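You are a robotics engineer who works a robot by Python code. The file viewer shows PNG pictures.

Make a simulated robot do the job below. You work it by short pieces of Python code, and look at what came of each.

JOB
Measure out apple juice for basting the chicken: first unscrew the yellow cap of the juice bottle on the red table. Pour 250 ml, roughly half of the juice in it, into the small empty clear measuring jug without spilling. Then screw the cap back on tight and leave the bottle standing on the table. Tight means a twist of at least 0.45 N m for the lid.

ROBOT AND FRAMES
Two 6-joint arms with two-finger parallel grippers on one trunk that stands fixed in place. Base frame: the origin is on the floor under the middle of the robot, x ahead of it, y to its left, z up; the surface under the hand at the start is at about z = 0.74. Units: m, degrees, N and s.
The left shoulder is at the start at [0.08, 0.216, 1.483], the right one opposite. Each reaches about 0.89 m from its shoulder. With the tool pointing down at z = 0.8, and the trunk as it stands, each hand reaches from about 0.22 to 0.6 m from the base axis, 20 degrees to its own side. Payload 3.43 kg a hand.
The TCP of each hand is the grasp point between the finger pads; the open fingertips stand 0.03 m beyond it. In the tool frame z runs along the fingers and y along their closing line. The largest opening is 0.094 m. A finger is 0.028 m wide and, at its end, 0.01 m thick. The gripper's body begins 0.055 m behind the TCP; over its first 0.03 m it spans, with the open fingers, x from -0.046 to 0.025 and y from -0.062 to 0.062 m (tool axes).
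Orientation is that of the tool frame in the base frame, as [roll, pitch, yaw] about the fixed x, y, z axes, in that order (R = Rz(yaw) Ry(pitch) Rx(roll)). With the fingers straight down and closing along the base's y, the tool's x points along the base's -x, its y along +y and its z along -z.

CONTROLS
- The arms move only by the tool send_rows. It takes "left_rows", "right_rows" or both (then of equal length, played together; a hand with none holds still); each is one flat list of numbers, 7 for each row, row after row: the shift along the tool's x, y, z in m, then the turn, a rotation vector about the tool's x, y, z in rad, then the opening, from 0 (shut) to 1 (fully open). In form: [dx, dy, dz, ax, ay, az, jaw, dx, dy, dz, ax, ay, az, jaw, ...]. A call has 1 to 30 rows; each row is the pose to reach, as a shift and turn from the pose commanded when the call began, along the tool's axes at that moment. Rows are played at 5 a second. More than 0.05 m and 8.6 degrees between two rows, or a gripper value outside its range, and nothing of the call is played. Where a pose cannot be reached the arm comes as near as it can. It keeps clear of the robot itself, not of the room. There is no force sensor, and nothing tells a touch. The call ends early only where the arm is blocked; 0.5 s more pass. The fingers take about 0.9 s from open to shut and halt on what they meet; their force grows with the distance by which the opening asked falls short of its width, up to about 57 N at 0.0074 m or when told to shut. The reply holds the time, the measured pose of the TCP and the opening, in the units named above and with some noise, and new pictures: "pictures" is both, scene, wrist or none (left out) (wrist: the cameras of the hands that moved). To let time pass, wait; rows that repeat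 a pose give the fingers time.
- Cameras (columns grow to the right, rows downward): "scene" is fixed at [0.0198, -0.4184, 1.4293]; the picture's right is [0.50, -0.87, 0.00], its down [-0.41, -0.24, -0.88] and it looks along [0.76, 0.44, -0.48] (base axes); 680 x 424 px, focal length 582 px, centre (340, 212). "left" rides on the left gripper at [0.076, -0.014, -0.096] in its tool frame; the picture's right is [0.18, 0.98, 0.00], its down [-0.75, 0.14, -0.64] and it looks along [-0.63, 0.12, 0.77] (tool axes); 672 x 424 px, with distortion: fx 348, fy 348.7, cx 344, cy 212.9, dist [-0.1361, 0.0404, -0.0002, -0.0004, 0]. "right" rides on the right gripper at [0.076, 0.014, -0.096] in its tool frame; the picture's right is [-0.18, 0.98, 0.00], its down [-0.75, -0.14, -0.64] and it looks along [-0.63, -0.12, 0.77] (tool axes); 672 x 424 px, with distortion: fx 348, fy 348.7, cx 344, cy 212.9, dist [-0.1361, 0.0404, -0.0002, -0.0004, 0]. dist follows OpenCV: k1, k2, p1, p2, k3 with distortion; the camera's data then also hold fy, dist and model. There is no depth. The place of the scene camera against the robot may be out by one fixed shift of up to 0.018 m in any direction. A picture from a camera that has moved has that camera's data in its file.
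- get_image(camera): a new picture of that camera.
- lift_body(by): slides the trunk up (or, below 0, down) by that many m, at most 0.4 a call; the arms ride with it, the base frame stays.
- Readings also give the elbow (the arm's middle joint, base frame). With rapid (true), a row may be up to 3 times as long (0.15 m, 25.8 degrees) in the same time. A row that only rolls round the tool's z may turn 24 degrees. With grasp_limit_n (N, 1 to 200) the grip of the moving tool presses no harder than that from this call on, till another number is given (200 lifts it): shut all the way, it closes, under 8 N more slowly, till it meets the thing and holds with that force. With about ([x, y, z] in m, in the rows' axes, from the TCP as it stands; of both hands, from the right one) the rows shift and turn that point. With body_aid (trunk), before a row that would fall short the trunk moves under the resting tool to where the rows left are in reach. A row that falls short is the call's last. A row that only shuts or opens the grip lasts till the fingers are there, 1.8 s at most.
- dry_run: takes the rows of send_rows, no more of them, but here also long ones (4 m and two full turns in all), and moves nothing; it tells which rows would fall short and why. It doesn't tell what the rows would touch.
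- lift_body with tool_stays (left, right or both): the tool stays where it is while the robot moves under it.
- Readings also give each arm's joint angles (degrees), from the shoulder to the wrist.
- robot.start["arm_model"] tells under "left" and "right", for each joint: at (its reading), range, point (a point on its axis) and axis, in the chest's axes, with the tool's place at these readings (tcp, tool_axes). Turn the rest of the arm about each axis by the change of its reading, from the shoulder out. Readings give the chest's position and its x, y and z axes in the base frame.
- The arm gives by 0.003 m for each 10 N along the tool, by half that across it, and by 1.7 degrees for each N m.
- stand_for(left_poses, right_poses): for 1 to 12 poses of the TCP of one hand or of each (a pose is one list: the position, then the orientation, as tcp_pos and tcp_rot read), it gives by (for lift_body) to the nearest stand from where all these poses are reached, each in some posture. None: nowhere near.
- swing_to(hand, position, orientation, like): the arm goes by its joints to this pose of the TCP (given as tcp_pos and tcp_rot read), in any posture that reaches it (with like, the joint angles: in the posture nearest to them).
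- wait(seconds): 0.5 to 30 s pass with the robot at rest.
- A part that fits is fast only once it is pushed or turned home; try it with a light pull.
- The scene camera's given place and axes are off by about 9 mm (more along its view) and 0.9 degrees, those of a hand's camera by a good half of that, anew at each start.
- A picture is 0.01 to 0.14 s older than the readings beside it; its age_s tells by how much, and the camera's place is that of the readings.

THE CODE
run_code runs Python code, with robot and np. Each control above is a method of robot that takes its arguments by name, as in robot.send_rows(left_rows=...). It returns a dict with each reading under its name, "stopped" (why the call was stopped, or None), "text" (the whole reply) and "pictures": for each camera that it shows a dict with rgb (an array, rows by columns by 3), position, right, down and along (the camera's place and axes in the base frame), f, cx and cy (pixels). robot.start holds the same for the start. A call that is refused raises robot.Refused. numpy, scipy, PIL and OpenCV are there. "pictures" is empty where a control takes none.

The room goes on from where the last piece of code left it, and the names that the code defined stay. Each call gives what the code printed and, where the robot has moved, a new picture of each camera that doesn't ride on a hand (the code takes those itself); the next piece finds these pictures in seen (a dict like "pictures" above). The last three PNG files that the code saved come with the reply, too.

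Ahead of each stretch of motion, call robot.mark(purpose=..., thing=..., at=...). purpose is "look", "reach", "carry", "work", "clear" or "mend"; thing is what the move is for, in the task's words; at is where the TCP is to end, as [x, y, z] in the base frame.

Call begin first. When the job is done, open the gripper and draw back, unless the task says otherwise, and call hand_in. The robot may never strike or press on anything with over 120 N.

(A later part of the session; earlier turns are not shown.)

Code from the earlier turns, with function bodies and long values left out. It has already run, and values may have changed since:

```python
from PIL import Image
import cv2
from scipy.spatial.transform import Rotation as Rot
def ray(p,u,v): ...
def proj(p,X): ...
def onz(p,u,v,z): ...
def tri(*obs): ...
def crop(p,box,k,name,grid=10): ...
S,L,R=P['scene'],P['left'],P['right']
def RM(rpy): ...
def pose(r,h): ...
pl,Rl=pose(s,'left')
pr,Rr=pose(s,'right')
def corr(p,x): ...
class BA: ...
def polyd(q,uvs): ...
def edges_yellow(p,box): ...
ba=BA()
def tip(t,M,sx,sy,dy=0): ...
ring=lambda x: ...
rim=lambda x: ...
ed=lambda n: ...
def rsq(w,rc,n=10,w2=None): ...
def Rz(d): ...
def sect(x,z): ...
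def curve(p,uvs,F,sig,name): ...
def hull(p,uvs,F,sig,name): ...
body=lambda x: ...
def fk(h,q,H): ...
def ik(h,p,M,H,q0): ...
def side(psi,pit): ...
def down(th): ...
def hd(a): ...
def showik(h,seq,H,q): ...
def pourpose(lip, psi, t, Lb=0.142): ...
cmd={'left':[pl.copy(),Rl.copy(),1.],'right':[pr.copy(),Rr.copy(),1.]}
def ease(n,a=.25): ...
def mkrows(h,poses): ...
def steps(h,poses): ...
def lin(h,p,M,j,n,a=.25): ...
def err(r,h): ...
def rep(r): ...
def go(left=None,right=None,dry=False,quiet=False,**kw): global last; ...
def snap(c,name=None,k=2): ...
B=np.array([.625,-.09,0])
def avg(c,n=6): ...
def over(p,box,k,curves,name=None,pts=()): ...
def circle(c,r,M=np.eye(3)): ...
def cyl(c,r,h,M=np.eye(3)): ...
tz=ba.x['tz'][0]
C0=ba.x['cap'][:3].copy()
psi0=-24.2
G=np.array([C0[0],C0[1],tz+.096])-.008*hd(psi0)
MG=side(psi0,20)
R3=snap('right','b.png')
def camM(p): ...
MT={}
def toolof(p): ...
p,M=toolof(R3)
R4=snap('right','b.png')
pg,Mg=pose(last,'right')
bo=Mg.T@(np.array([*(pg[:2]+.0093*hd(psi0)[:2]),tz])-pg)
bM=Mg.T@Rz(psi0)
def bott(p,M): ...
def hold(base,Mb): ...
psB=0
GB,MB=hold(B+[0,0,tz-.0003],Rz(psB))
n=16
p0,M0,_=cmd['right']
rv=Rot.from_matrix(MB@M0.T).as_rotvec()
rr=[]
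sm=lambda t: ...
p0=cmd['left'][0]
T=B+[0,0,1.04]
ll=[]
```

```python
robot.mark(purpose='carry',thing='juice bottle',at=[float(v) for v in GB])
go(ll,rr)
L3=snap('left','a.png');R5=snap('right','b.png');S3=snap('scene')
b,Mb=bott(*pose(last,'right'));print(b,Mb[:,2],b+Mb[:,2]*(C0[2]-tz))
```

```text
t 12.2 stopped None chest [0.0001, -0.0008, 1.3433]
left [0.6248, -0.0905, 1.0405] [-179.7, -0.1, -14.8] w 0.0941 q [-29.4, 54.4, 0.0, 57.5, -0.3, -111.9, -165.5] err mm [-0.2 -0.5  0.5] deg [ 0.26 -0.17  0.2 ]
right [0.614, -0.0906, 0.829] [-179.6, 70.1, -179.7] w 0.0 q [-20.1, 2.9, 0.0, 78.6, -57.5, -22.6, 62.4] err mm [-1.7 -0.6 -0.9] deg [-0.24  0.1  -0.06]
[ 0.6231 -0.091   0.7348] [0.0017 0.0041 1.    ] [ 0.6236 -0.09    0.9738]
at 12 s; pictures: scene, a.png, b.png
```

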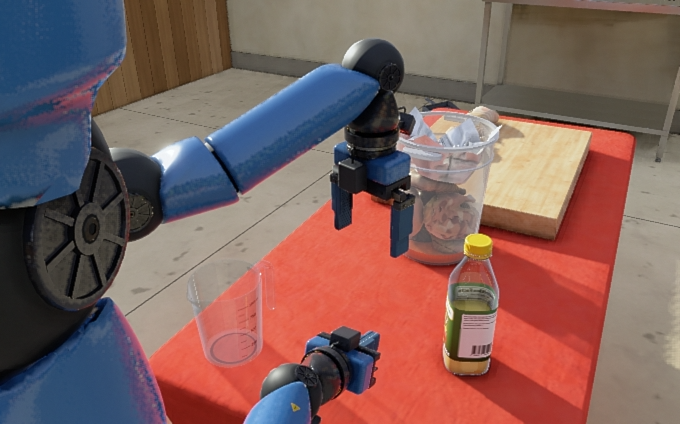

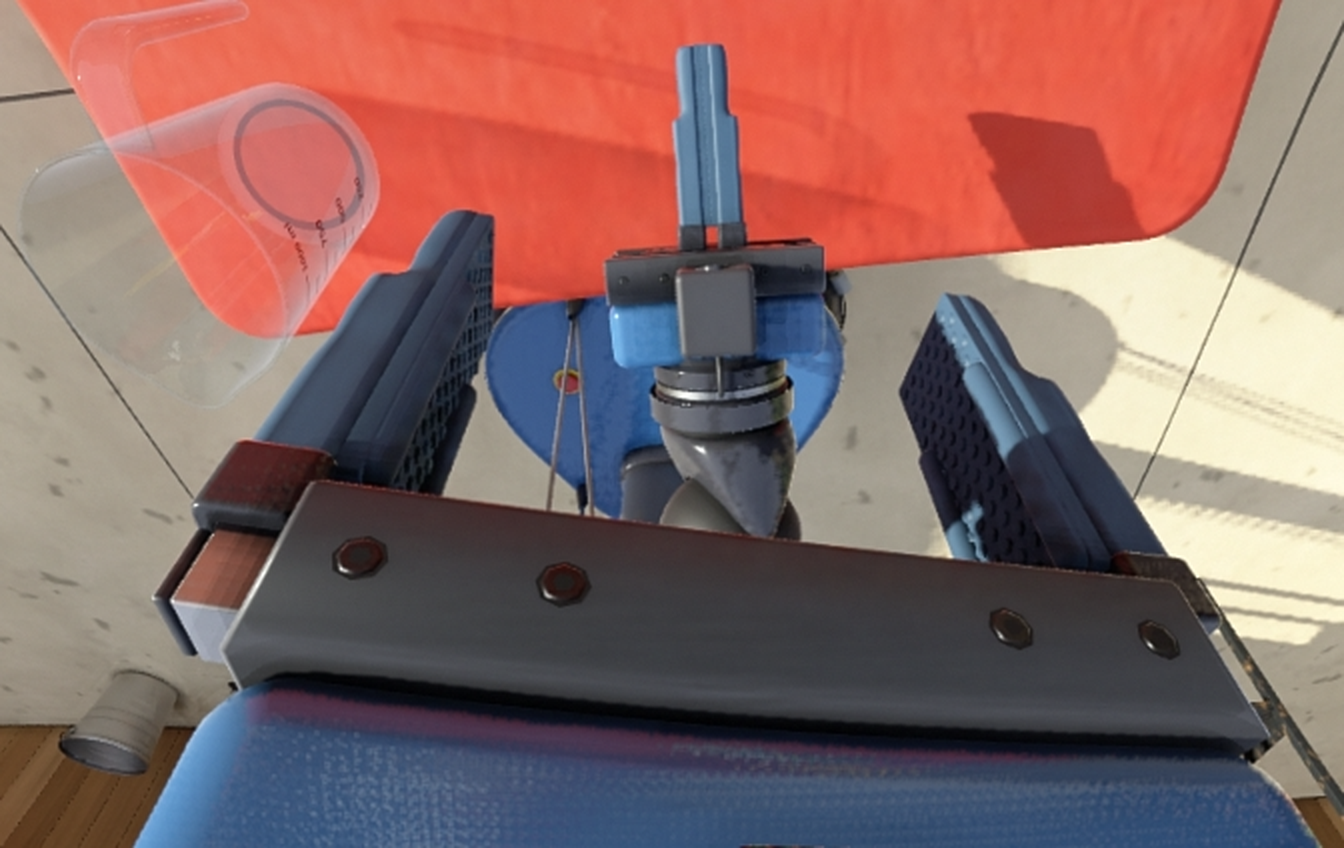

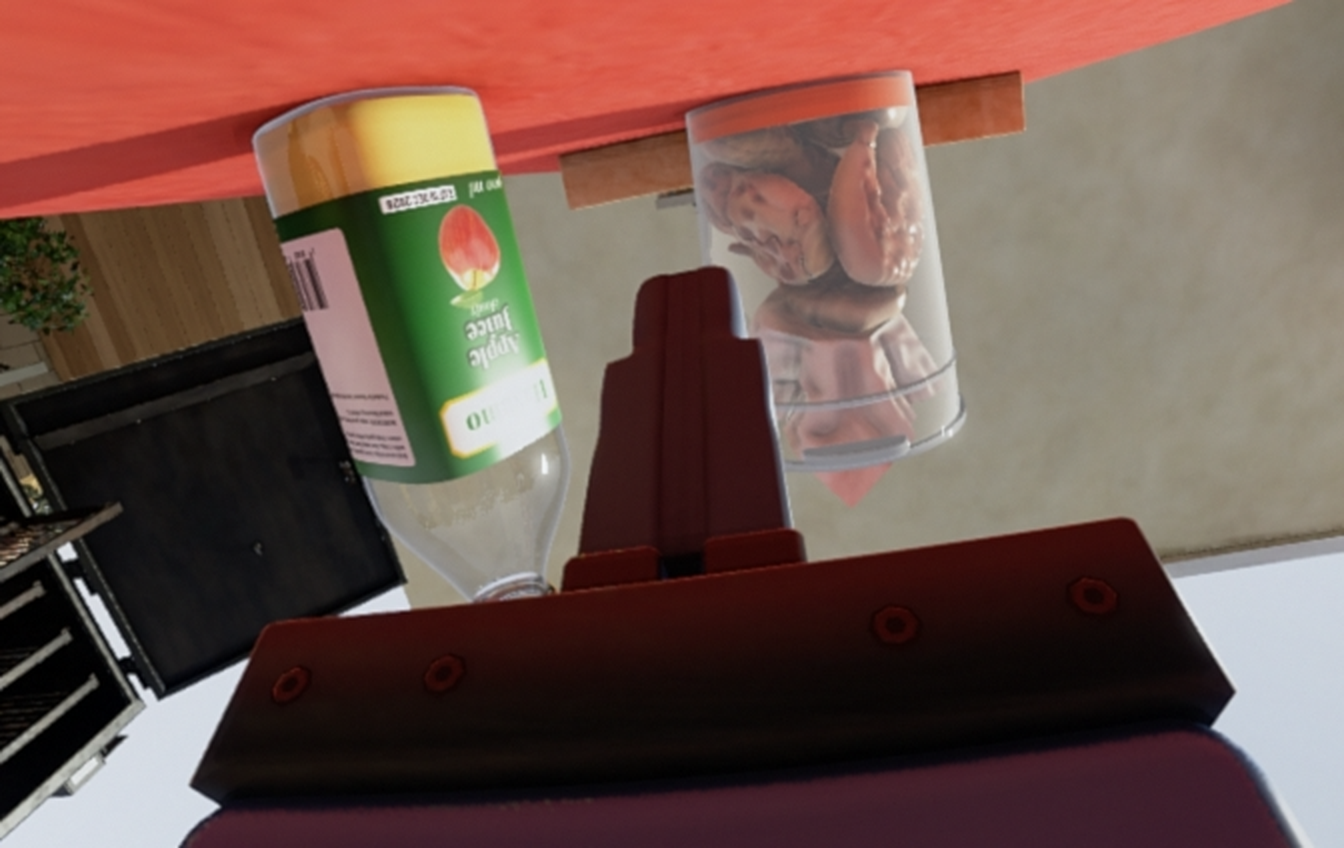

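```python
crop(S3,(425,225,525,385),6,'a.png');crop(R5,(115,30,300,310),4,'b.png');crop(L3,(0,0,200,210),5,'c.png')
print(onz(corr(S3,ba.x),478,240,C0[2]))
print(last['text'])
```

```text
[ 0.7524 -0.2048  0.975 ]
clock: 12.2
left_tcp_pos: [0.6248, -0.0905, 1.0405]
left_tcp_rot: [-179.7, -0.1, -14.8]
left_gripper_width: 0.0941
left_joint angles: [-29.4, 54.4, 0.0, 57.5, -0.3, -111.9, -165.5]
left_elbow: [0.3582, 0.059, 1.1615]
right_tcp_pos: [0.614, -0.0906, 0.829]
right_tcp_rot: [-179.6, 70.1, -179.7]
right_gripper_width: 0.0
right_joint angles: [-20.1, 2.9, 0.0, 78.6, -57.5, -22.6, 62.4]
right_elbow: [0.1314, -0.1989, 0.9844]
left joints allow a turn about the tool's z of: [0.0, -330.0]
right joints allow a turn about the tool's z of: [110.0, -230.0]
trunk travel left (down, up): [-0.674, 0.166]
chest position: [0.0001, -0.0008, 1.3433]
chest axes: [[1.0, 0.0, -0.0001], [0.0, 1.0, 0.0001], [0.0001, -0.0001, 1.0]]
at 12 s; pictures: a.png, b.png, c.png
```

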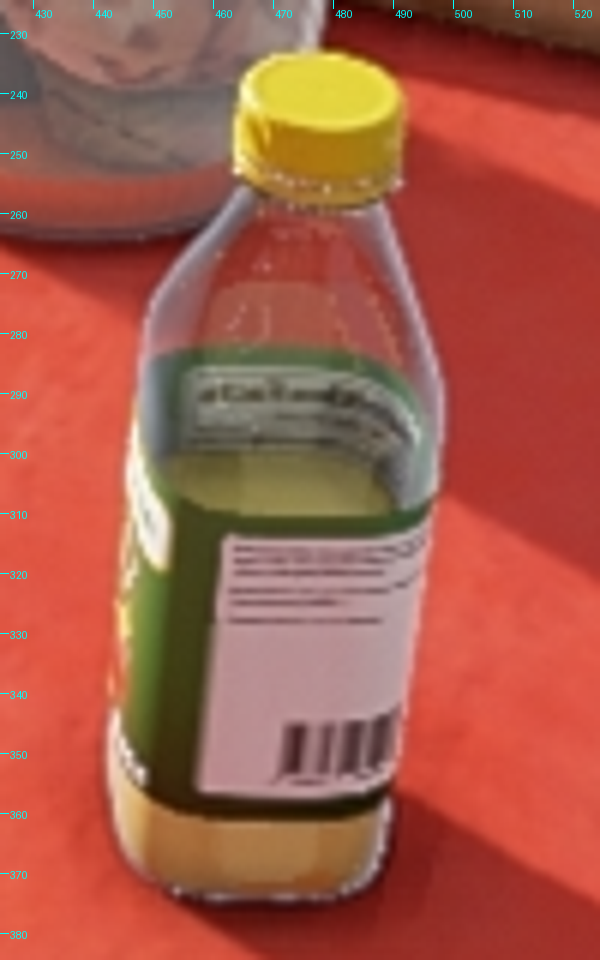

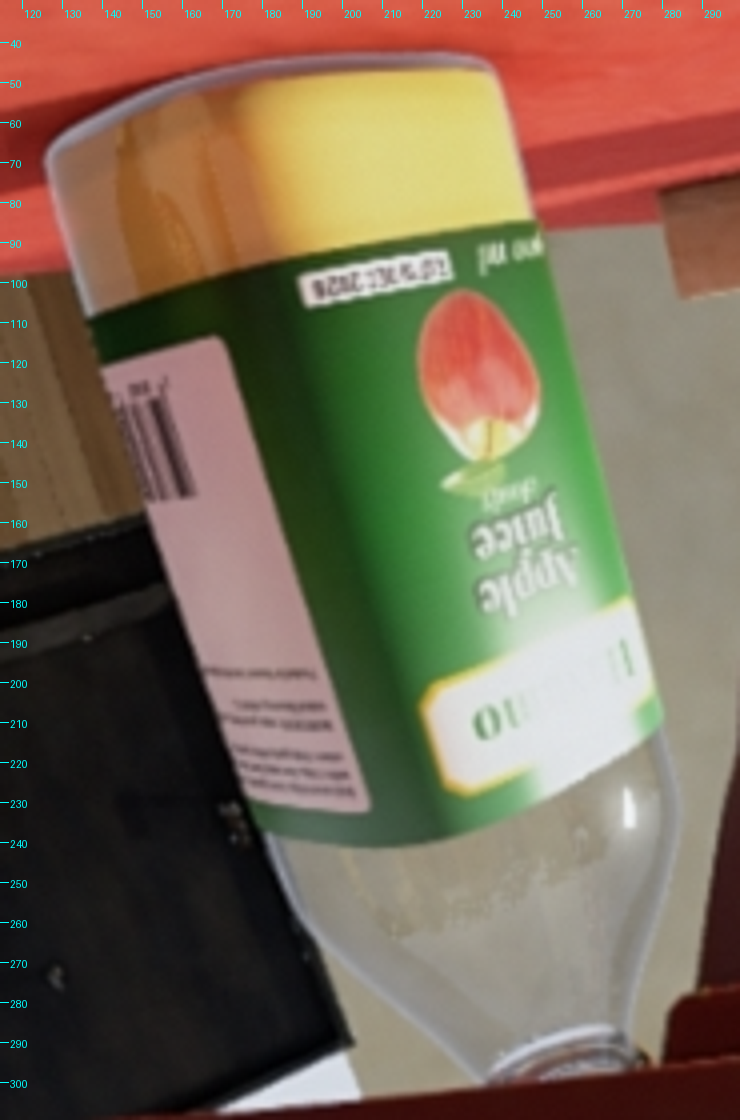

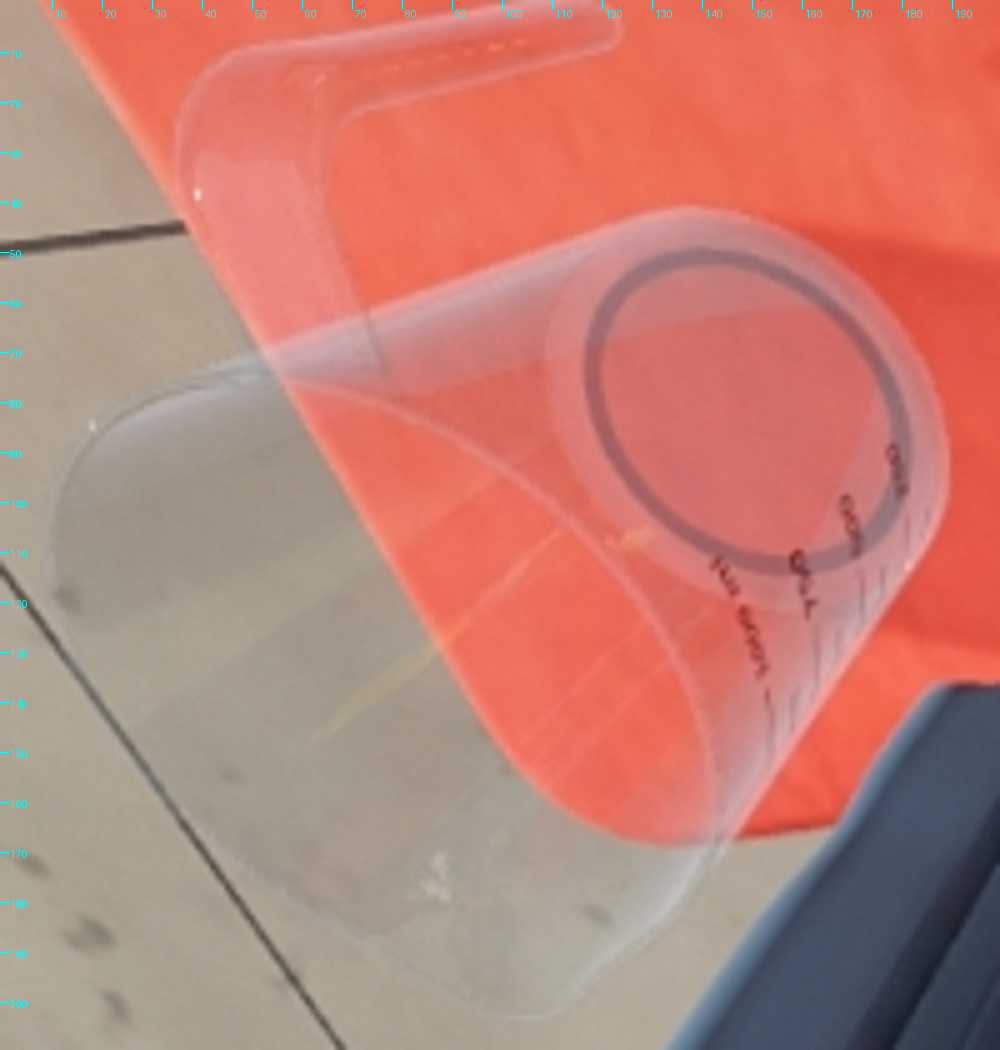

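```python
def supe(w,w2,n):
    a=np.linspace(0,2*np.pi,97);c,s_=np.cos(a),np.sin(a);r=(abs(c/w)**n+abs(s_/w2)**n)**(-1/n);return np.stack([r*c,r*s_],1)
mode='rsq'
def xs(x):
    b=x['bot'];return rsq(b[0],b[2],w2=b[1]) if mode=='rsq' else supe(b[0],b[1],b[2]*100)
def sectat(x,z,cx,cy,yaw):
    q=xs(x);return np.c_[q,np.zeros(len(q))]@Rz(yaw).T+[cx,cy,x['tz'][0]+z]
def sect(x,z): return sectat(x,z,x['cap'][0],x['cap'][1],x['bot'][3]*100)
def sect2(x,z): return sectat(x,z,x['b2'][0],x['b2'][1],x['b2'][2]*100)
body2=lambda x:np.vstack([sect2(x,x['hs'][4]),sect2(x,x['hs'][2])])
ba.var('b2',[.752,-.205,-.65],[1,1,1])
ba.pt(S3,(477.7,239.7),lambda x:np.array([*x['b2'][:2],x['cap'][2]]),.7,'cap2')
curve(S3,[(445,354),(452,359.3),(462,361),(475,361.3),(486,359.5)],lambda x:sect2(x,x['hs'][0]),.7,'lb2')
curve(S3,[(449,301),(454,307.5),(465,310),(480,310.5),(493,309),(452,283.3),(470,282),(485,283.5),(493,289)],lambda x:sect2(x,x['hs'][1]),.7,'lt2')
hull(S3,[(446.8,290),(444.2,320),(442.3,350),(498.2,297),(494.5,325),(490,355),(460,373.7),(478,373.8)],body2,.7,'sil2')
hull(R5,[(126.5,72),(136,109),(151,160),(166,200),(179.5,236),(240,55),(247.5,84),(263,150),(273.5,182),(180,47),(220,42.5),(150,54)],body2,1,'silR5')
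curve(R5,[(140,108),(170,98),(200,90.5),(240,85)],lambda x:sect2(x,x['hs'][0]),1,'lbR5');curve(R5,[(185,238),(212,241),(240,234),(270,217)],lambda x:sect2(x,x['hs'][1]),1,'ltR5')
def apple2(x):
    a=x['apple']-[*x['cap'][:2],0];return Rz((x['b2'][2]-x['bot'][3])*100)@a+[*x['b2'][:2],0]
ba.pt(R5,(234,123),apple2,2,'ap2');ba.pt(R3,(318,116),lambda x:x['apple'],4,'ap3')
hull(R3,[(186,10),(195,52),(212,120),(250,240),(427,5),(437,100),(446,190),(454,270)],body,2,'silR3')
curve(R3,[(200,50),(250,31),(320,15),(400,3.5)],lambda x:sect(x,x['hs'][0]),2,'lbR3')
ba.circ(L3,[(118,75),(141,50.6),(170,63),(180,87),(158,113.3),(128,99)],ring,.7,'ringL3')
ba.circ(L3,[(9,110),(20,83.5),(57,75.7),(100,92),(130,122),(141.8,155),(46,170)],rim,1,'rimL3')
import copy
ba.solve(False);x1=copy.deepcopy(ba.x);cost=lambda:sum(float(np.sum(np.square(f(ba.x)))) for n,f in ba.f)
print('rsq',cost(),ba.x['bot'],ba.x['b2'])
mode='sup';ba.x['bot'][2]=.035;ba.prior['bot'][0][2]=.035;ba.solve();print(cost())
```

```text
rsq 113.78413701134434 [ 0.037   0.0369  0.0239 -0.2477] [ 0.7538 -0.2044 -0.624 ]
scene [-0.0061  0.0009  0.0009 -0.0014 -0.0221  0.0084] +- [0.0035 0.0034 0.0017 0.0036 0.0037 0.0014]
left [-0.0071  0.0044 -0.0026  0.0064  0.0044  0.0019] +- [0.0004 0.0007 0.0007 0.0015 0.0015 0.0013]
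right [-0.0021 -0.001  -0.0035  0.0014  0.0077  0.0075] +- [0.0003 0.0006 0.0006 0.0018 0.0016 0.0021]
fin [0.0135 0.0478 0.0309] +- [0.0002 0.0003 0.0008]
tz [0.7349] +- [0.0011]
cap [ 0.7671 -0.2488  0.9746  0.0196] +- [0.0004 0.0004 0.0005 0.0002]
apple [ 0.7331 -0.233   0.7937] +- [0.0014 0.001  0.0009]
jug [0.5859 0.1553 0.0388 0.0586 0.1484] +- [0.0004 0.0004 0.0003 0.0003 0.0009]
le [0.2756 0.317 ] +- [0.0025 0.0043]
re [-0.4101 -0.3726] +- [0.0033 0.0031]
bot [ 0.0373  0.0374  0.0317 -0.2482] +- [0.0004 0.0003 0.0013 0.0102]
hs [0.0346 0.1359 0.1459 0.1018 0.0064] +- [0.001  0.0011 0.005  0.002  0.001 ]
caph [0.0152 0.024 ] +- [0.0004 0.01  ]
b2 [ 0.7538 -0.2044 -0.6173] +- [0.0006 0.0005 0.0169]
[('Lf', 0.6), ('Lf', 0.7), ('Lf', 0.5), ('Lf', 0.6), ('Rf', 0.0), ('Rf', 0.9), ('Rf', 0.5), ('Rf', 0.3), ('S', 0.2), ('S', 0.2), ('S', 0.4), ('S', 0.3), ('cap', 0.3), ('cap', 0.7), ('capc', 0.1), ('apple', 0.3), ('apple', 0.1), ('apple', 0.2), ('ring', 0.5), ('ring', 0.7), ('rim', 0.6), ('rim', 0.7), ('le', 0.7), ('le', 0.3), ('le', 0.6), ('re', 0.9), ('re', 0.3), ('re', 0.7), ('lb', 0.5), ('lbL', 0.6), ('lt', 0.7), ('ltR', 1.3), ('sil', 0.5), ('silR', 0.6), ('silL', 1.3), ('liqS', 0.4), ('capR1', 0.5), ('caplow', 0.5), ('silR2', 0.6), ('ltR2', 0.3), ('apple', 0.3), ('lbL2', 0.9), ('silL2', 0.7), ('cap2', 0.5), ('lb2', 0.7), ('lt2', 0.4), ('sil2', 0.5), ('silR5', 1.4), ('lbR5', 0.6), ('ltR5', 0.5), ('ap2', 0.5), ('ap3', 0.2), ('silR3', 0.9), ('lbR3', 0.3), ('ringL3', 0.8), ('rimL3', 0.4)]
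110.72854038407667
at 12 s; pictures: none, as the robot has not moved
```

```python
p,M=pose(last,'right')
def tl(v): return p+np.array(v)@M.T
cv=[tl([(-.046,-.02,z),(-.046,.02,z)]) for z in(-.055,-.07,-.085)]+[tl([(-.015,-.05,-.055),(-.015,.05,-.055)]),tl([(-.0135,-.01,.03),(-.0135,.01,.03)])]
over(L3,(280,10,440,230),5,cv,'a.png');over(S3,(290,310,400,410),8,cv,'b.png')
print(R3['age_s'],R4['age_s'])
im=Image.new('RGB',(1200,720));im.paste(crop(R3,(430,100,530,220),6,None),(0,0));im.paste(crop(R4,(430,100,530,220),6,None),(600,0));im.save('c.png')
tz=ba.x['tz'][0];C1=np.array([*ba.x['b2'][:2],ba.x['cap'][2]]);psi1=28
G=np.array([C1[0],C1[1],tz+.096])-.004*hd(psi1);MG=side(psi1,20);pre=G-.09*hd(psi1)+[0,0,.02]
p0=cmd['right'][0];seq=[]
for f in np.linspace(.1,1,10): seq.append((f'{f:.1f}',p0+(pre-p0)*f,side(psi1*f,20+8*np.sin(np.pi*f))))
seq+=[('G',G,MG),('lift',G+[0,0,.02],MG)]
for f in np.linspace(.1,1,10): seq.append((f'c{f:.1f}',G+(B+[-.004,0,G[2]]-G)*f+[0,0,.02*(f<1)],side(psi1*(1-f),20)))
showik('right',seq,1.3433,last['right_joint angles'])
```

```text
0.043 0.055
0.1 [-16   3   0  81 -37 -20  40] 0.0 elb [ 0.13 -0.2   0.98] wr [ 0.43 -0.12  0.91]
0.2 [-12   3   0  82 -16 -21  18] 0.0 elb [ 0.13 -0.2   0.98] wr [ 0.44 -0.14  0.92]
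0.3 [ -8   4   0  83   1 -23  -1] 0.0 elb [ 0.14 -0.21  0.98] wr [ 0.45 -0.16  0.93]
0.4 [ -4   4   0  83  15 -26 -16] 0.0 elb [ 0.14 -0.21  0.98] wr [ 0.46 -0.19  0.93]
0.5 [  0   6   0  82  25 -29 -29] 0.0 elb [ 0.15 -0.22  0.99] wr [ 0.47 -0.21  0.94]
0.6 [  3   7   0  81  35 -32 -40] 0.0 elb [ 0.16 -0.22  0.99] wr [ 0.47 -0.24  0.94]
0.7 [  7   8   0  79  44 -34 -51] 0.0 elb [ 0.17 -0.23  0.99] wr [ 0.48 -0.26  0.94]
0.8 [ 10  10   0  76  53 -37 -62] 0.0 elb [ 0.18 -0.23  0.99] wr [ 0.49 -0.29  0.93]
0.9 [ 13  12   0  72  62 -41 -72] 0.0 elb [ 0.19 -0.24  1.  ] wr [ 0.49 -0.31  0.93]
1.0 [ 16  15   0  67  70 -44 -81] 0.0 elb [ 0.2  -0.25  1.  ] wr [ 0.5  -0.34  0.92]
G [   9   33    0   34   88  -35 -102] 0.0 elb [ 0.31 -0.25  1.06] wr [ 0.58 -0.3   0.9 ]
lift [  9  30   0  43  79 -35 -91] 0.0 elb [ 0.29 -0.25  1.05] wr [ 0.58 -0.3   0.92]
c0.1 [  7  25   0  52  73 -32 -83] 0.0 elb [ 0.26 -0.24  1.03] wr [ 0.56 -0.28  0.92]
c0.2 [  5  21   0  58  67 -28 -75] 0.0 elb [ 0.24 -0.23  1.02] wr [ 0.55 -0.26  0.92]
c0.3 [  3  17   0  64  60 -24 -66] 0.0 elb [ 0.22 -0.22  1.01] wr [ 0.53 -0.24  0.92]
c0.4 [  0  14   0  68  51 -20 -55] 0.0 elb [ 0.2  -0.22  1.  ] wr [ 0.51 -0.22  0.92]
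c0.5 [ -3  11   0  72  38 -17 -41] 0.0 elb [ 0.19 -0.21  0.99] wr [ 0.5  -0.19  0.92]
c0.6 [ -6   9   0  75  20 -15 -21] 0.0 elb [ 0.17 -0.21  0.99] wr [ 0.48 -0.17  0.92]
c0.7 [ -9   7   0  77  -3 -15   3] 0.0 elb [ 0.16 -0.2   0.99] wr [ 0.47 -0.15  0.92]
c0.8 [-13   5   0  80 -24 -16  25] 0.0 elb [ 0.15 -0.2   0.99] wr [ 0.46 -0.13  0.92]
c0.9 [-16   4   0  81 -39 -20  42] 0.0 elb [ 0.14 -0.2   0.98] wr [ 0.44 -0.11  0.92]
c1.0 [-20   4   0  78 -57 -22  61] 0.0 elb [ 0.14 -0.19  0.98] wr [ 0.43 -0.09  0.9 ]
at 12 s; pictures: a.png, b.png, c.png
```

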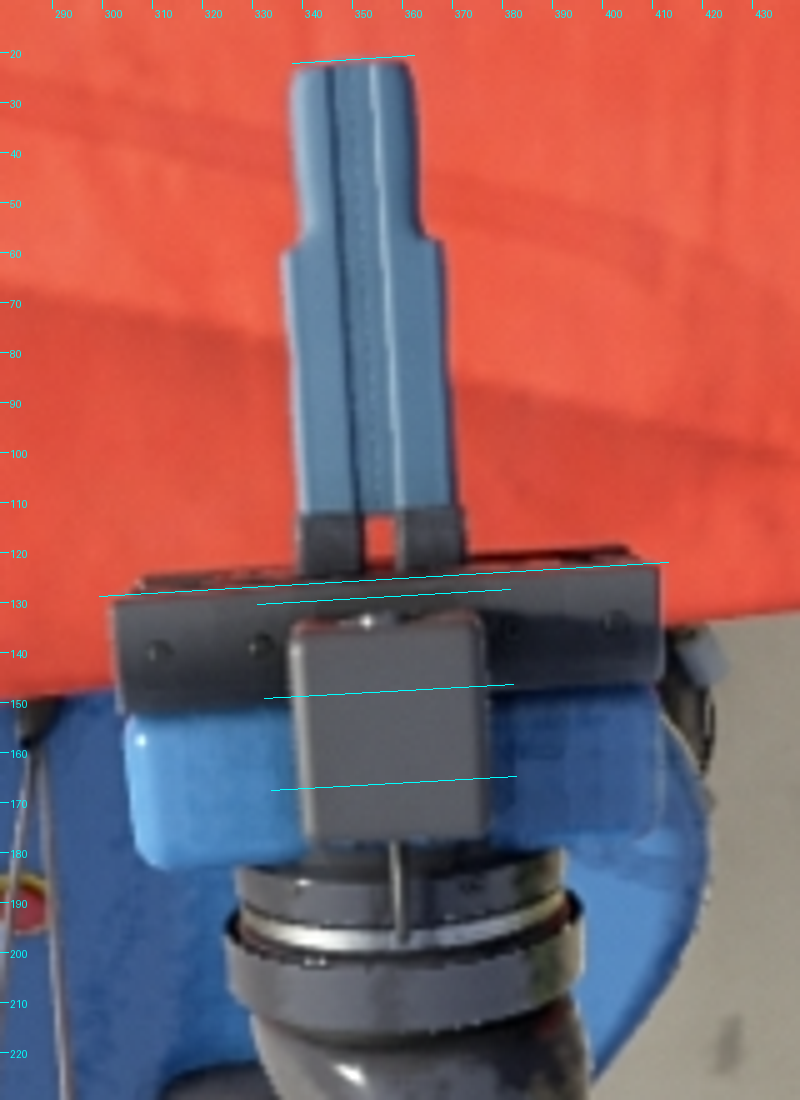

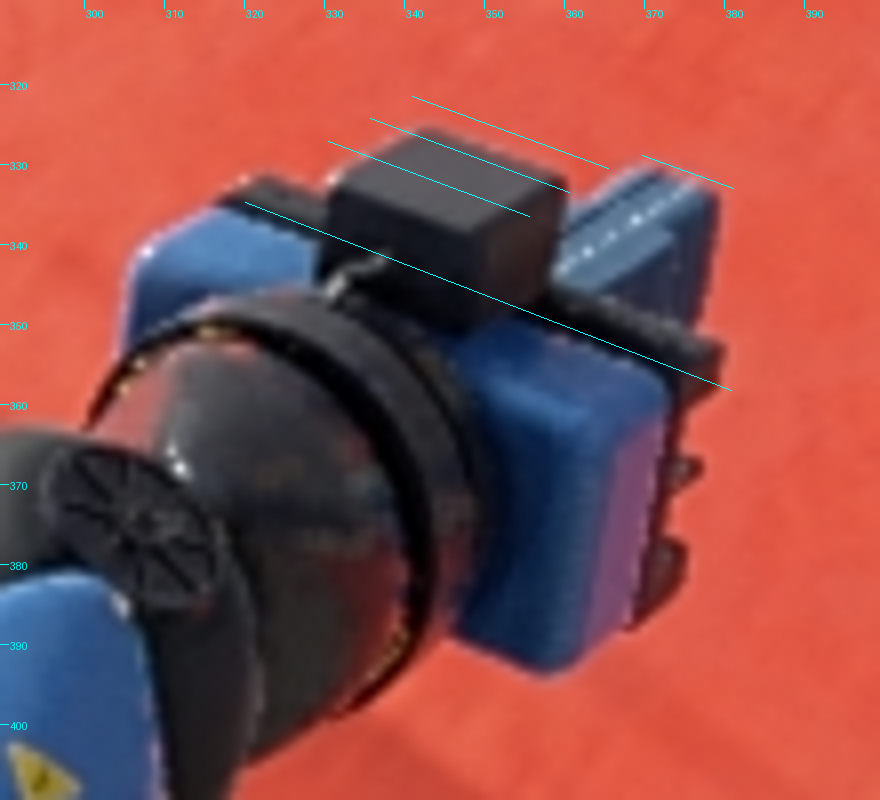

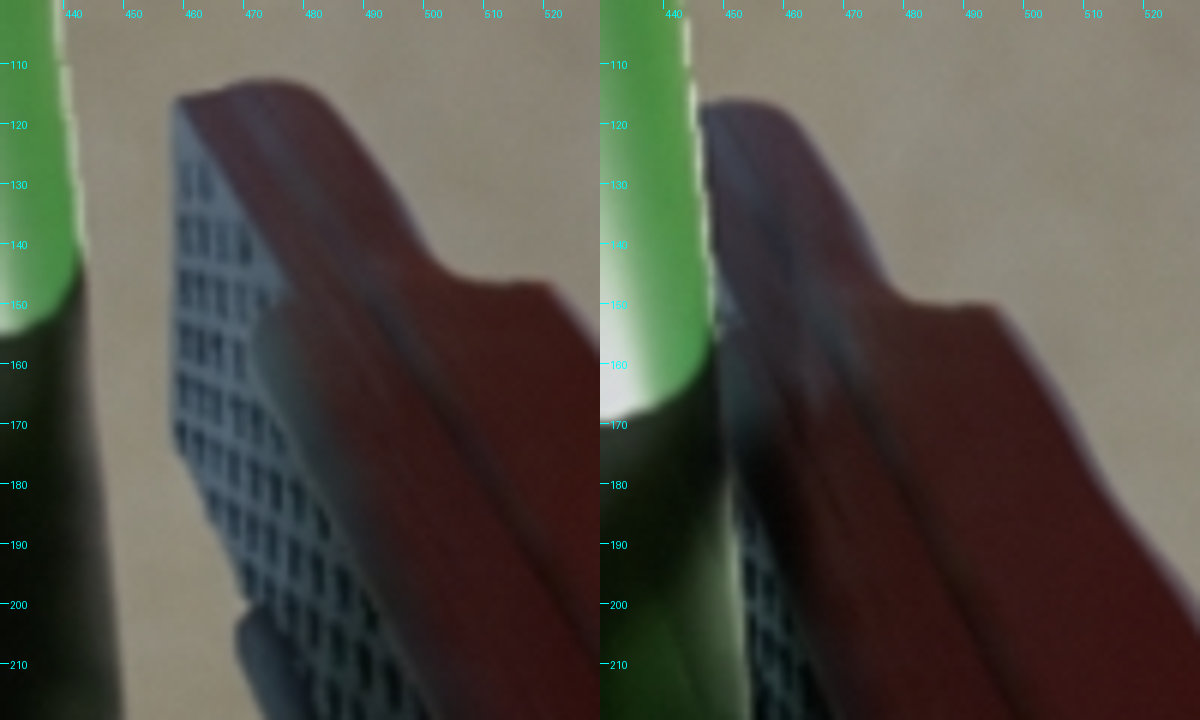

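```python
PIT=17
G=np.array([C1[0],C1[1],tz+.097]);MG=side(psi1,PIT)
def bez(P4,t): 
    P4=np.array(P4);n=len(P4)-1
    from math import comb
    return sum(comb(n,i)*t**i*(1-t)**(n-i)*P4[i] for i in range(n+1))
p0=cmd['right'][0];ctrl=[p0,p0+[0,-.07,.02],G-.17*hd(psi1)+[0,-.02,.025],G-.13*hd(psi1)+[0,0,.01],G-.05*hd(psi1),G]
rr=[]
for t in ease(18,.2):
    f=sm(t/.68);rr.append((bez(ctrl,t),side(psi1*f,20+(PIT-20)*f+8*np.sin(np.pi*f)),1))
bs=sect2(ba.x,.1)[:,:2]
q=last['right_joint angles']
for p,M,j in rr:
    fp=np.array([p+M@[a,b,c] for a in(-.014,.014) for b in(-.047,.047,-.057,.057) for c in np.linspace(-.05,.03,9)])
    q,e=ik('right',p,M,1.3433,q)
    print(p,'clear',round(np.linalg.norm(fp[:,None,:2]-bs[None],axis=2).min(),4),q.round().astype(int),round(e,3))
go(right=rr,dry=True)
```

```text
[ 0.6157 -0.0935  0.8309] clear 0.0761 [-20   3   0  79 -56 -22  61] 0.0
[ 0.6156 -0.1045  0.8336] clear 0.0711 [-18   2   0  80 -51 -21  55] 0.0
[ 0.6152 -0.1245  0.8376] clear 0.0646 [-14   1   0  83 -39 -20  42] 0.0
[ 0.6148 -0.1529  0.8419] clear 0.0613 [ -8   0   0  86 -13 -19  14] 0.0
[ 0.6154 -0.1814  0.8451] clear 0.062 [ -2   0   0  88  12 -23 -13] 0.0
[ 0.6177 -0.2062  0.847 ] clear 0.0656 [  4   1   0  88  29 -29 -32] 0.0
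[ 0.6221 -0.2259  0.8475] clear 0.0671 [  9   3   0  86  41 -34 -47] 0.0
[ 0.6289 -0.2398  0.847 ] clear 0.065 [ 13   5   0  82  53 -38 -61] 0.0
[ 0.6382 -0.2478  0.8456] clear 0.0594 [ 16   8   0  77  63 -41 -72] 0.0
[ 0.6501 -0.2504  0.8435] clear 0.0502 [ 17  11   0  70  71 -43 -82] 0.0
[ 0.6643 -0.2483  0.8411] clear 0.0383 [ 17  14   0  64  77 -43 -88] 0.0
[ 0.6804 -0.2425  0.8385] clear 0.0256 [ 16  17   0  59  79 -42 -91] 0.0
[ 0.6979 -0.2342  0.8361] clear 0.0144 [ 14  21   0  54  82 -40 -94] 0.0
[ 0.716  -0.2247  0.834 ] clear 0.0097 [ 12  25   0  47  85 -38 -98] 0.0
[ 0.7331 -0.2155  0.8326] clear 0.0096 [  11   29    0   40   90  -37 -103] 0.0
[ 0.7449 -0.2091  0.8321] clear 0.0096 [  10   32    0   33   94  -36 -108] 0.0
[ 0.7516 -0.2055  0.8319] clear 0.0097 [   9   35    0   29   98  -36 -112] 0.0
[ 0.7538 -0.2044  0.8319] clear 0.0097 [   9   36    0   27   99  -36 -113] 0.0
{'right': (np.float64(0.0287), np.float64(4.6))}
every row is in reach
at 12 s; pictures: scene
```

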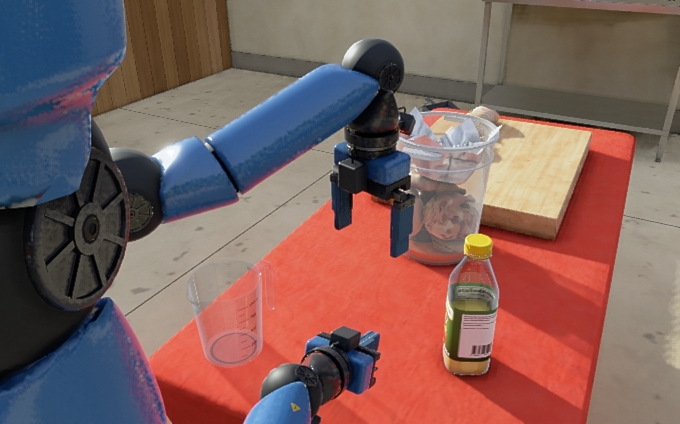

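```python
robot.mark(purpose='mend',thing='juice bottle',at=[float(v) for v in G])
go(right=rr,grasp_limit_n=200)
R6=snap('right');x=ba.x
over(R6,(120,0,560,320),3,[sect2(x,z) for z in(.006,x['hs'][0],.07,.1)],'a.png')
p,M=pose(last,'right');print('bottle axis in tool',M.T@(np.array([C1[0],C1[1],p[2]])-p))
```

```text
t 16.2 stopped None chest [0.0005, -0.0008, 1.3433]
left [0.6266, -0.0892, 1.0406] [-179.7, -0.1, -14.7] w 0.0941 q [-29.4, 54.5, 0.0, 57.4, -0.3, -111.8, -165.4] err mm [1.6 0.8 0.6] deg [ 0.26 -0.17  0.3 ]
right [0.7511, -0.2039, 0.8315] [179.8, 72.9, -152.5] w 0.0941 q [9.2, 34.9, 0.0, 28.2, 98.2, -35.7, -112.5] err mm [-2.7  0.5 -0.4] deg [ 0.01  0.12 -0.31]
bottle axis in tool [-0.0006 -0.0017  0.002 ]
at 16 s; pictures: scene, a.png
```

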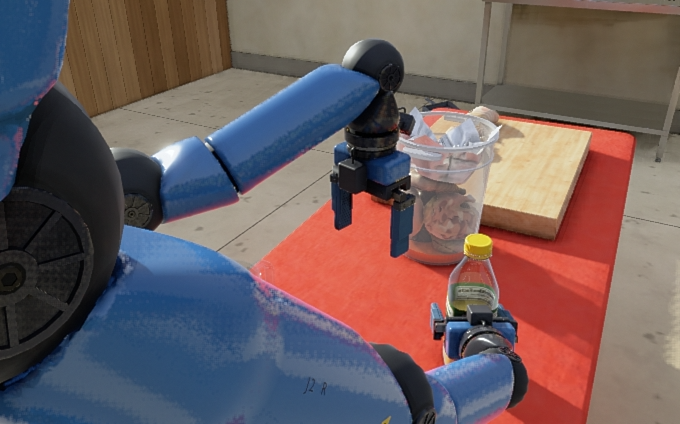

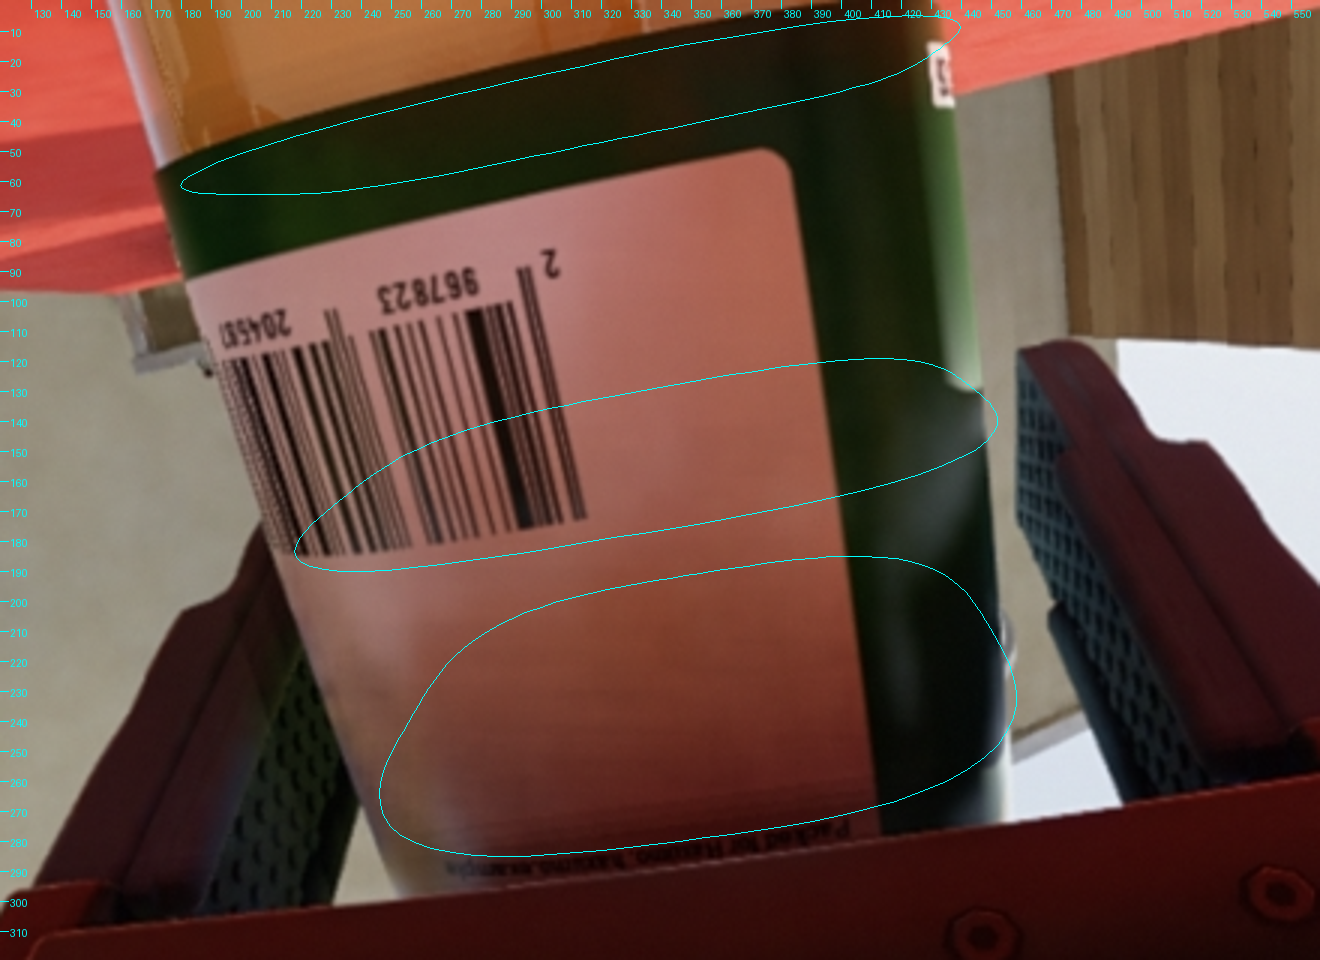

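```python
G=G-.002*MG[:,1]
r=go(right=[(G,MG,0)]*6)
R7=snap('right','a.png')
```

```text
t 17.4 stopped None chest [-0.0001, -0.0007, 1.3433]
left [0.6261, -0.089, 1.041] [-179.7, -0.2, -14.7] w 0.0941 q [-29.4, 54.5, 0.0, 57.4, -0.3, -111.8, -165.4] err mm [1.1 1.  1. ] deg [ 0.24 -0.27  0.3 ]
right [0.7535, -0.2063, 0.8301] [-180.0, 73.1, -152.3] w 0.0774 q [9.4, 36.1, 0.0, 26.0, 99.7, -36.0, -114.4] err mm [-1.2 -0.1 -1.8] deg [ 0.05 -0.09 -0.3 ]
at 17 s; pictures: scene, a.png
```

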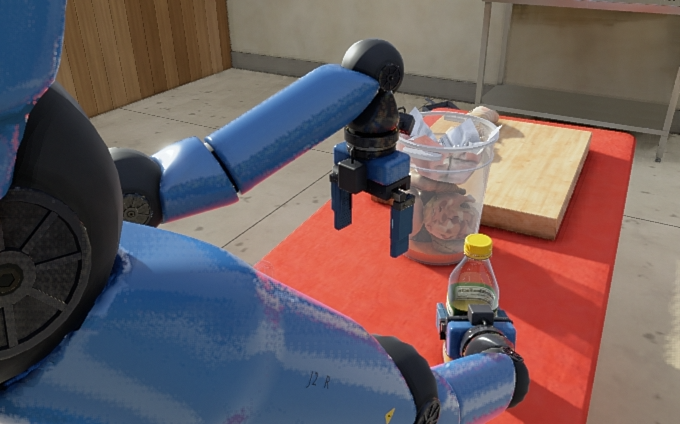

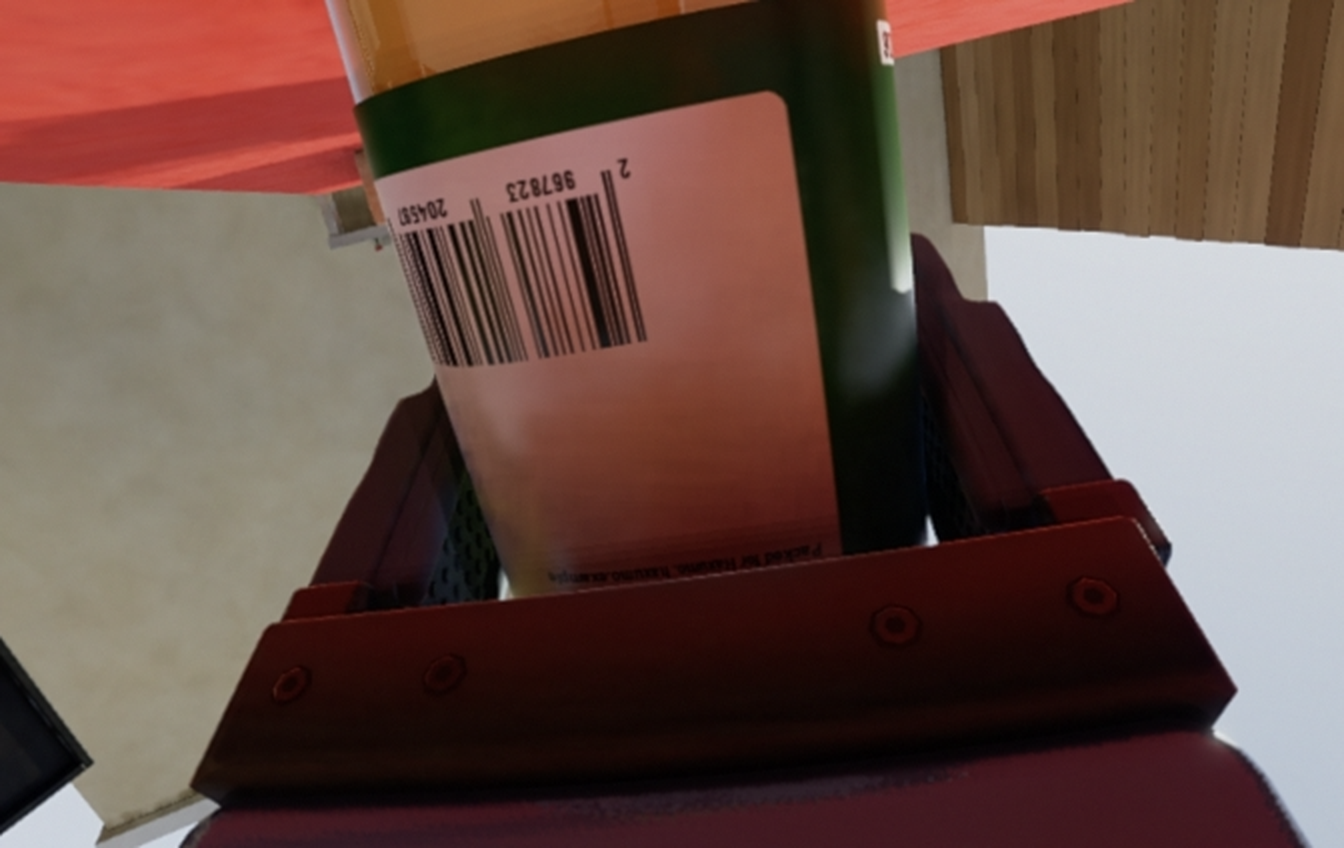

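```python
pg,Mg=pose(last,'right');psi1m=np.degrees(np.arctan2(Mg[1,2],Mg[0,2]))
d=np.array([*C1[:2],pg[2]])-pg;off=d@hd(psi1m);print(psi1m,off)
bo=Mg.T@(np.array([*(pg[:2]+off*hd(psi1m)[:2]),tz])-pg);bM=Mg.T@Rz(psi1m)
robot.mark(purpose='carry',thing='juice bottle',at=[float(v) for v in B+[0,0,pg[2]]])
go(right=lin('right',G+[0,0,.018],MG,0,4,.45))
R8=snap('right','a.png')
def match(a,b,box,m=25):
    g=lambda p:cv2.cvtColor(p['rgb'],cv2.COLOR_RGB2GRAY).astype(np.float32)
    T=g(a)[box[1]:box[3],box[0]:box[2]];x0,y0=max(box[0]-m,0),max(box[1]-m,0);I=g(b)[y0:box[3]+m,x0:box[2]+m]
    c=cv2.matchTemplate(I,T,cv2.TM_CCOEFF_NORMED);_,v,_,(x,y)=cv2.minMaxLoc(c)
    sp=lambda a,b,c:0.5*(a-c)/(a-2*b+c)
    dx=sp(*c[y,x-1:x+2]) if 0<x<c.shape[1]-1 else 0;dy=sp(*c[y-1:y+2,x]) if 0<y<c.shape[0]-1 else 0
    return round(float(x+dx+x0-box[0]),2),round(float(y+dy+y0-box[1]),2),round(v,2)
def slip(p): print('slip',[match(R7,p,b) for b in[(250,75,320,125),(365,35,405,75),(260,150,330,195)]])
slip(R8)
```

```text
27.699999999999978 0.0011118316507643202
t 18.7 stopped None chest [0.0018, 0.0, 1.343]
left [0.6271, -0.0894, 1.0404] [-179.7, -0.1, -14.7] w 0.0941 q [-29.4, 54.5, 0.0, 57.4, -0.3, -111.9, -165.4] err mm [2.1 0.6 0.4] deg [ 0.26 -0.17  0.3 ]
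right [0.7535, -0.2052, 0.849] [179.7, 72.9, -152.5] w 0.0774 q [9.3, 31.4, 0.0, 38.5, 88.8, -35.3, -101.0] err mm [-1.2  1.  -0.9] deg [ 0.03  0.13 -0.21]
slip [(0.01, -0.06, 1.0), (-0.01, -0.08, 1.0), (0.01, -0.05, 1.0)]
at 19 s; pictures: scene, a.png
```

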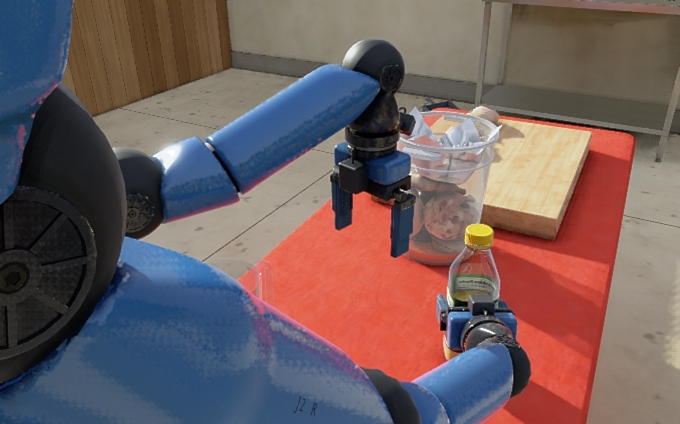

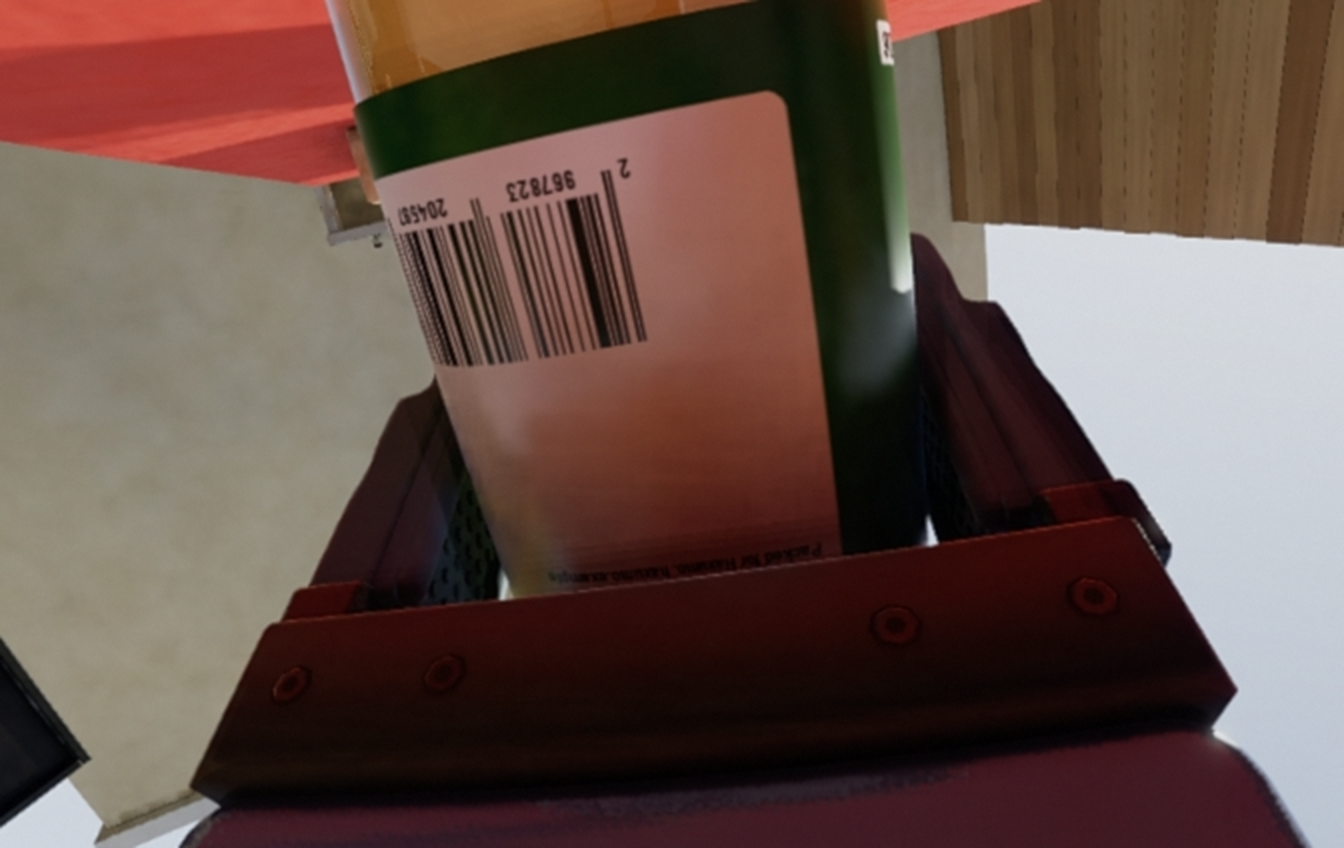

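```python
GB,MB=hold(B+[0,0,tz],Rz(0));print(GB)
n=18;p0,M0,_=cmd['right'];rv=Rot.from_matrix(MB@M0.T).as_rotvec();rr=[];q=last['right_joint angles']
for i in range(1,n+1):
    t=i/n;f=np.interp(t,np.arange(16)/n,np.r_[0,ease(15,.25)])
    p=p0+(GB-p0)*f;p[2]=GB[2]+(p0[2]-GB[2])*(1-.3*f)*(1-sm((t-.7)/.3))
    rr.append((p,Rot.from_rotvec(rv*f).as_matrix()@M0,0));q,e=ik('right',*rr[-1][:2],1.3433,q);print(q.round().astype(int),end='')
go(right=rr)
R9=snap('right');slip(R9);L4=snap('left','a.png');S4=snap('scene')
b,Mb=bott(*pose(last,'right'));print(b,Mb[:,2],b+Mb[:,2]*(C1[2]-tz))
```

```text
[ 0.6239 -0.09    0.8301]
[   9   31    0   39   88  -35 -100][  8  29   0  43  87 -33 -98][  7  26   0  48  84 -31 -93][  5  22   0  54  80 -27 -88][  3  19   0  59  76 -23 -82][  1  16   0  63  70 -19 -74][ -1  13   0  67  61 -15 -64][ -4  11   0  70  47 -11 -49][ -7   9   0  72  21  -9 -22][-10   7   0  74 -13  -9  13][-13   6   0  76 -39 -12  41][-16   5   0  77 -53 -15  56][-18   4   0  78 -60 -19  63][-19   4   0  78 -63 -21  67][-20   4   0  77 -66 -21  70][-20   4   0  76 -67 -21  72][-20   4   0  75 -69 -20  74][-20   4   0  75 -70 -20  74]t 22.8 stopped None chest [-0.0002, -0.0006, 1.3424]
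left [0.6262, -0.0895, 1.0409] [-179.7, -0.2, -14.7] w 0.0941 q [-29.4, 54.5, 0.0, 57.4, -0.3, -111.8, -165.4] err mm [1.2 0.5 0.9] deg [ 0.24 -0.27  0.3 ]
right [0.6228, -0.0911, 0.83] [-179.8, 73.3, -179.6] w 0.0774 q [-19.7, 4.1, 0.0, 75.6, -69.0, -20.1, 73.6] err mm [-1.1 -1.1 -0.1] deg [-0.06 -0.2   0.21]
slip [(-0.26, -0.55, 0.97), (-0.12, -0.86, 1.0), (-0.04, -0.16, 0.98)]
[ 0.6242 -0.0912  0.7348] [-0.0035  0.001   1.    ] [ 0.6234 -0.091   0.9745]
at 23 s; pictures: scene, a.png
```

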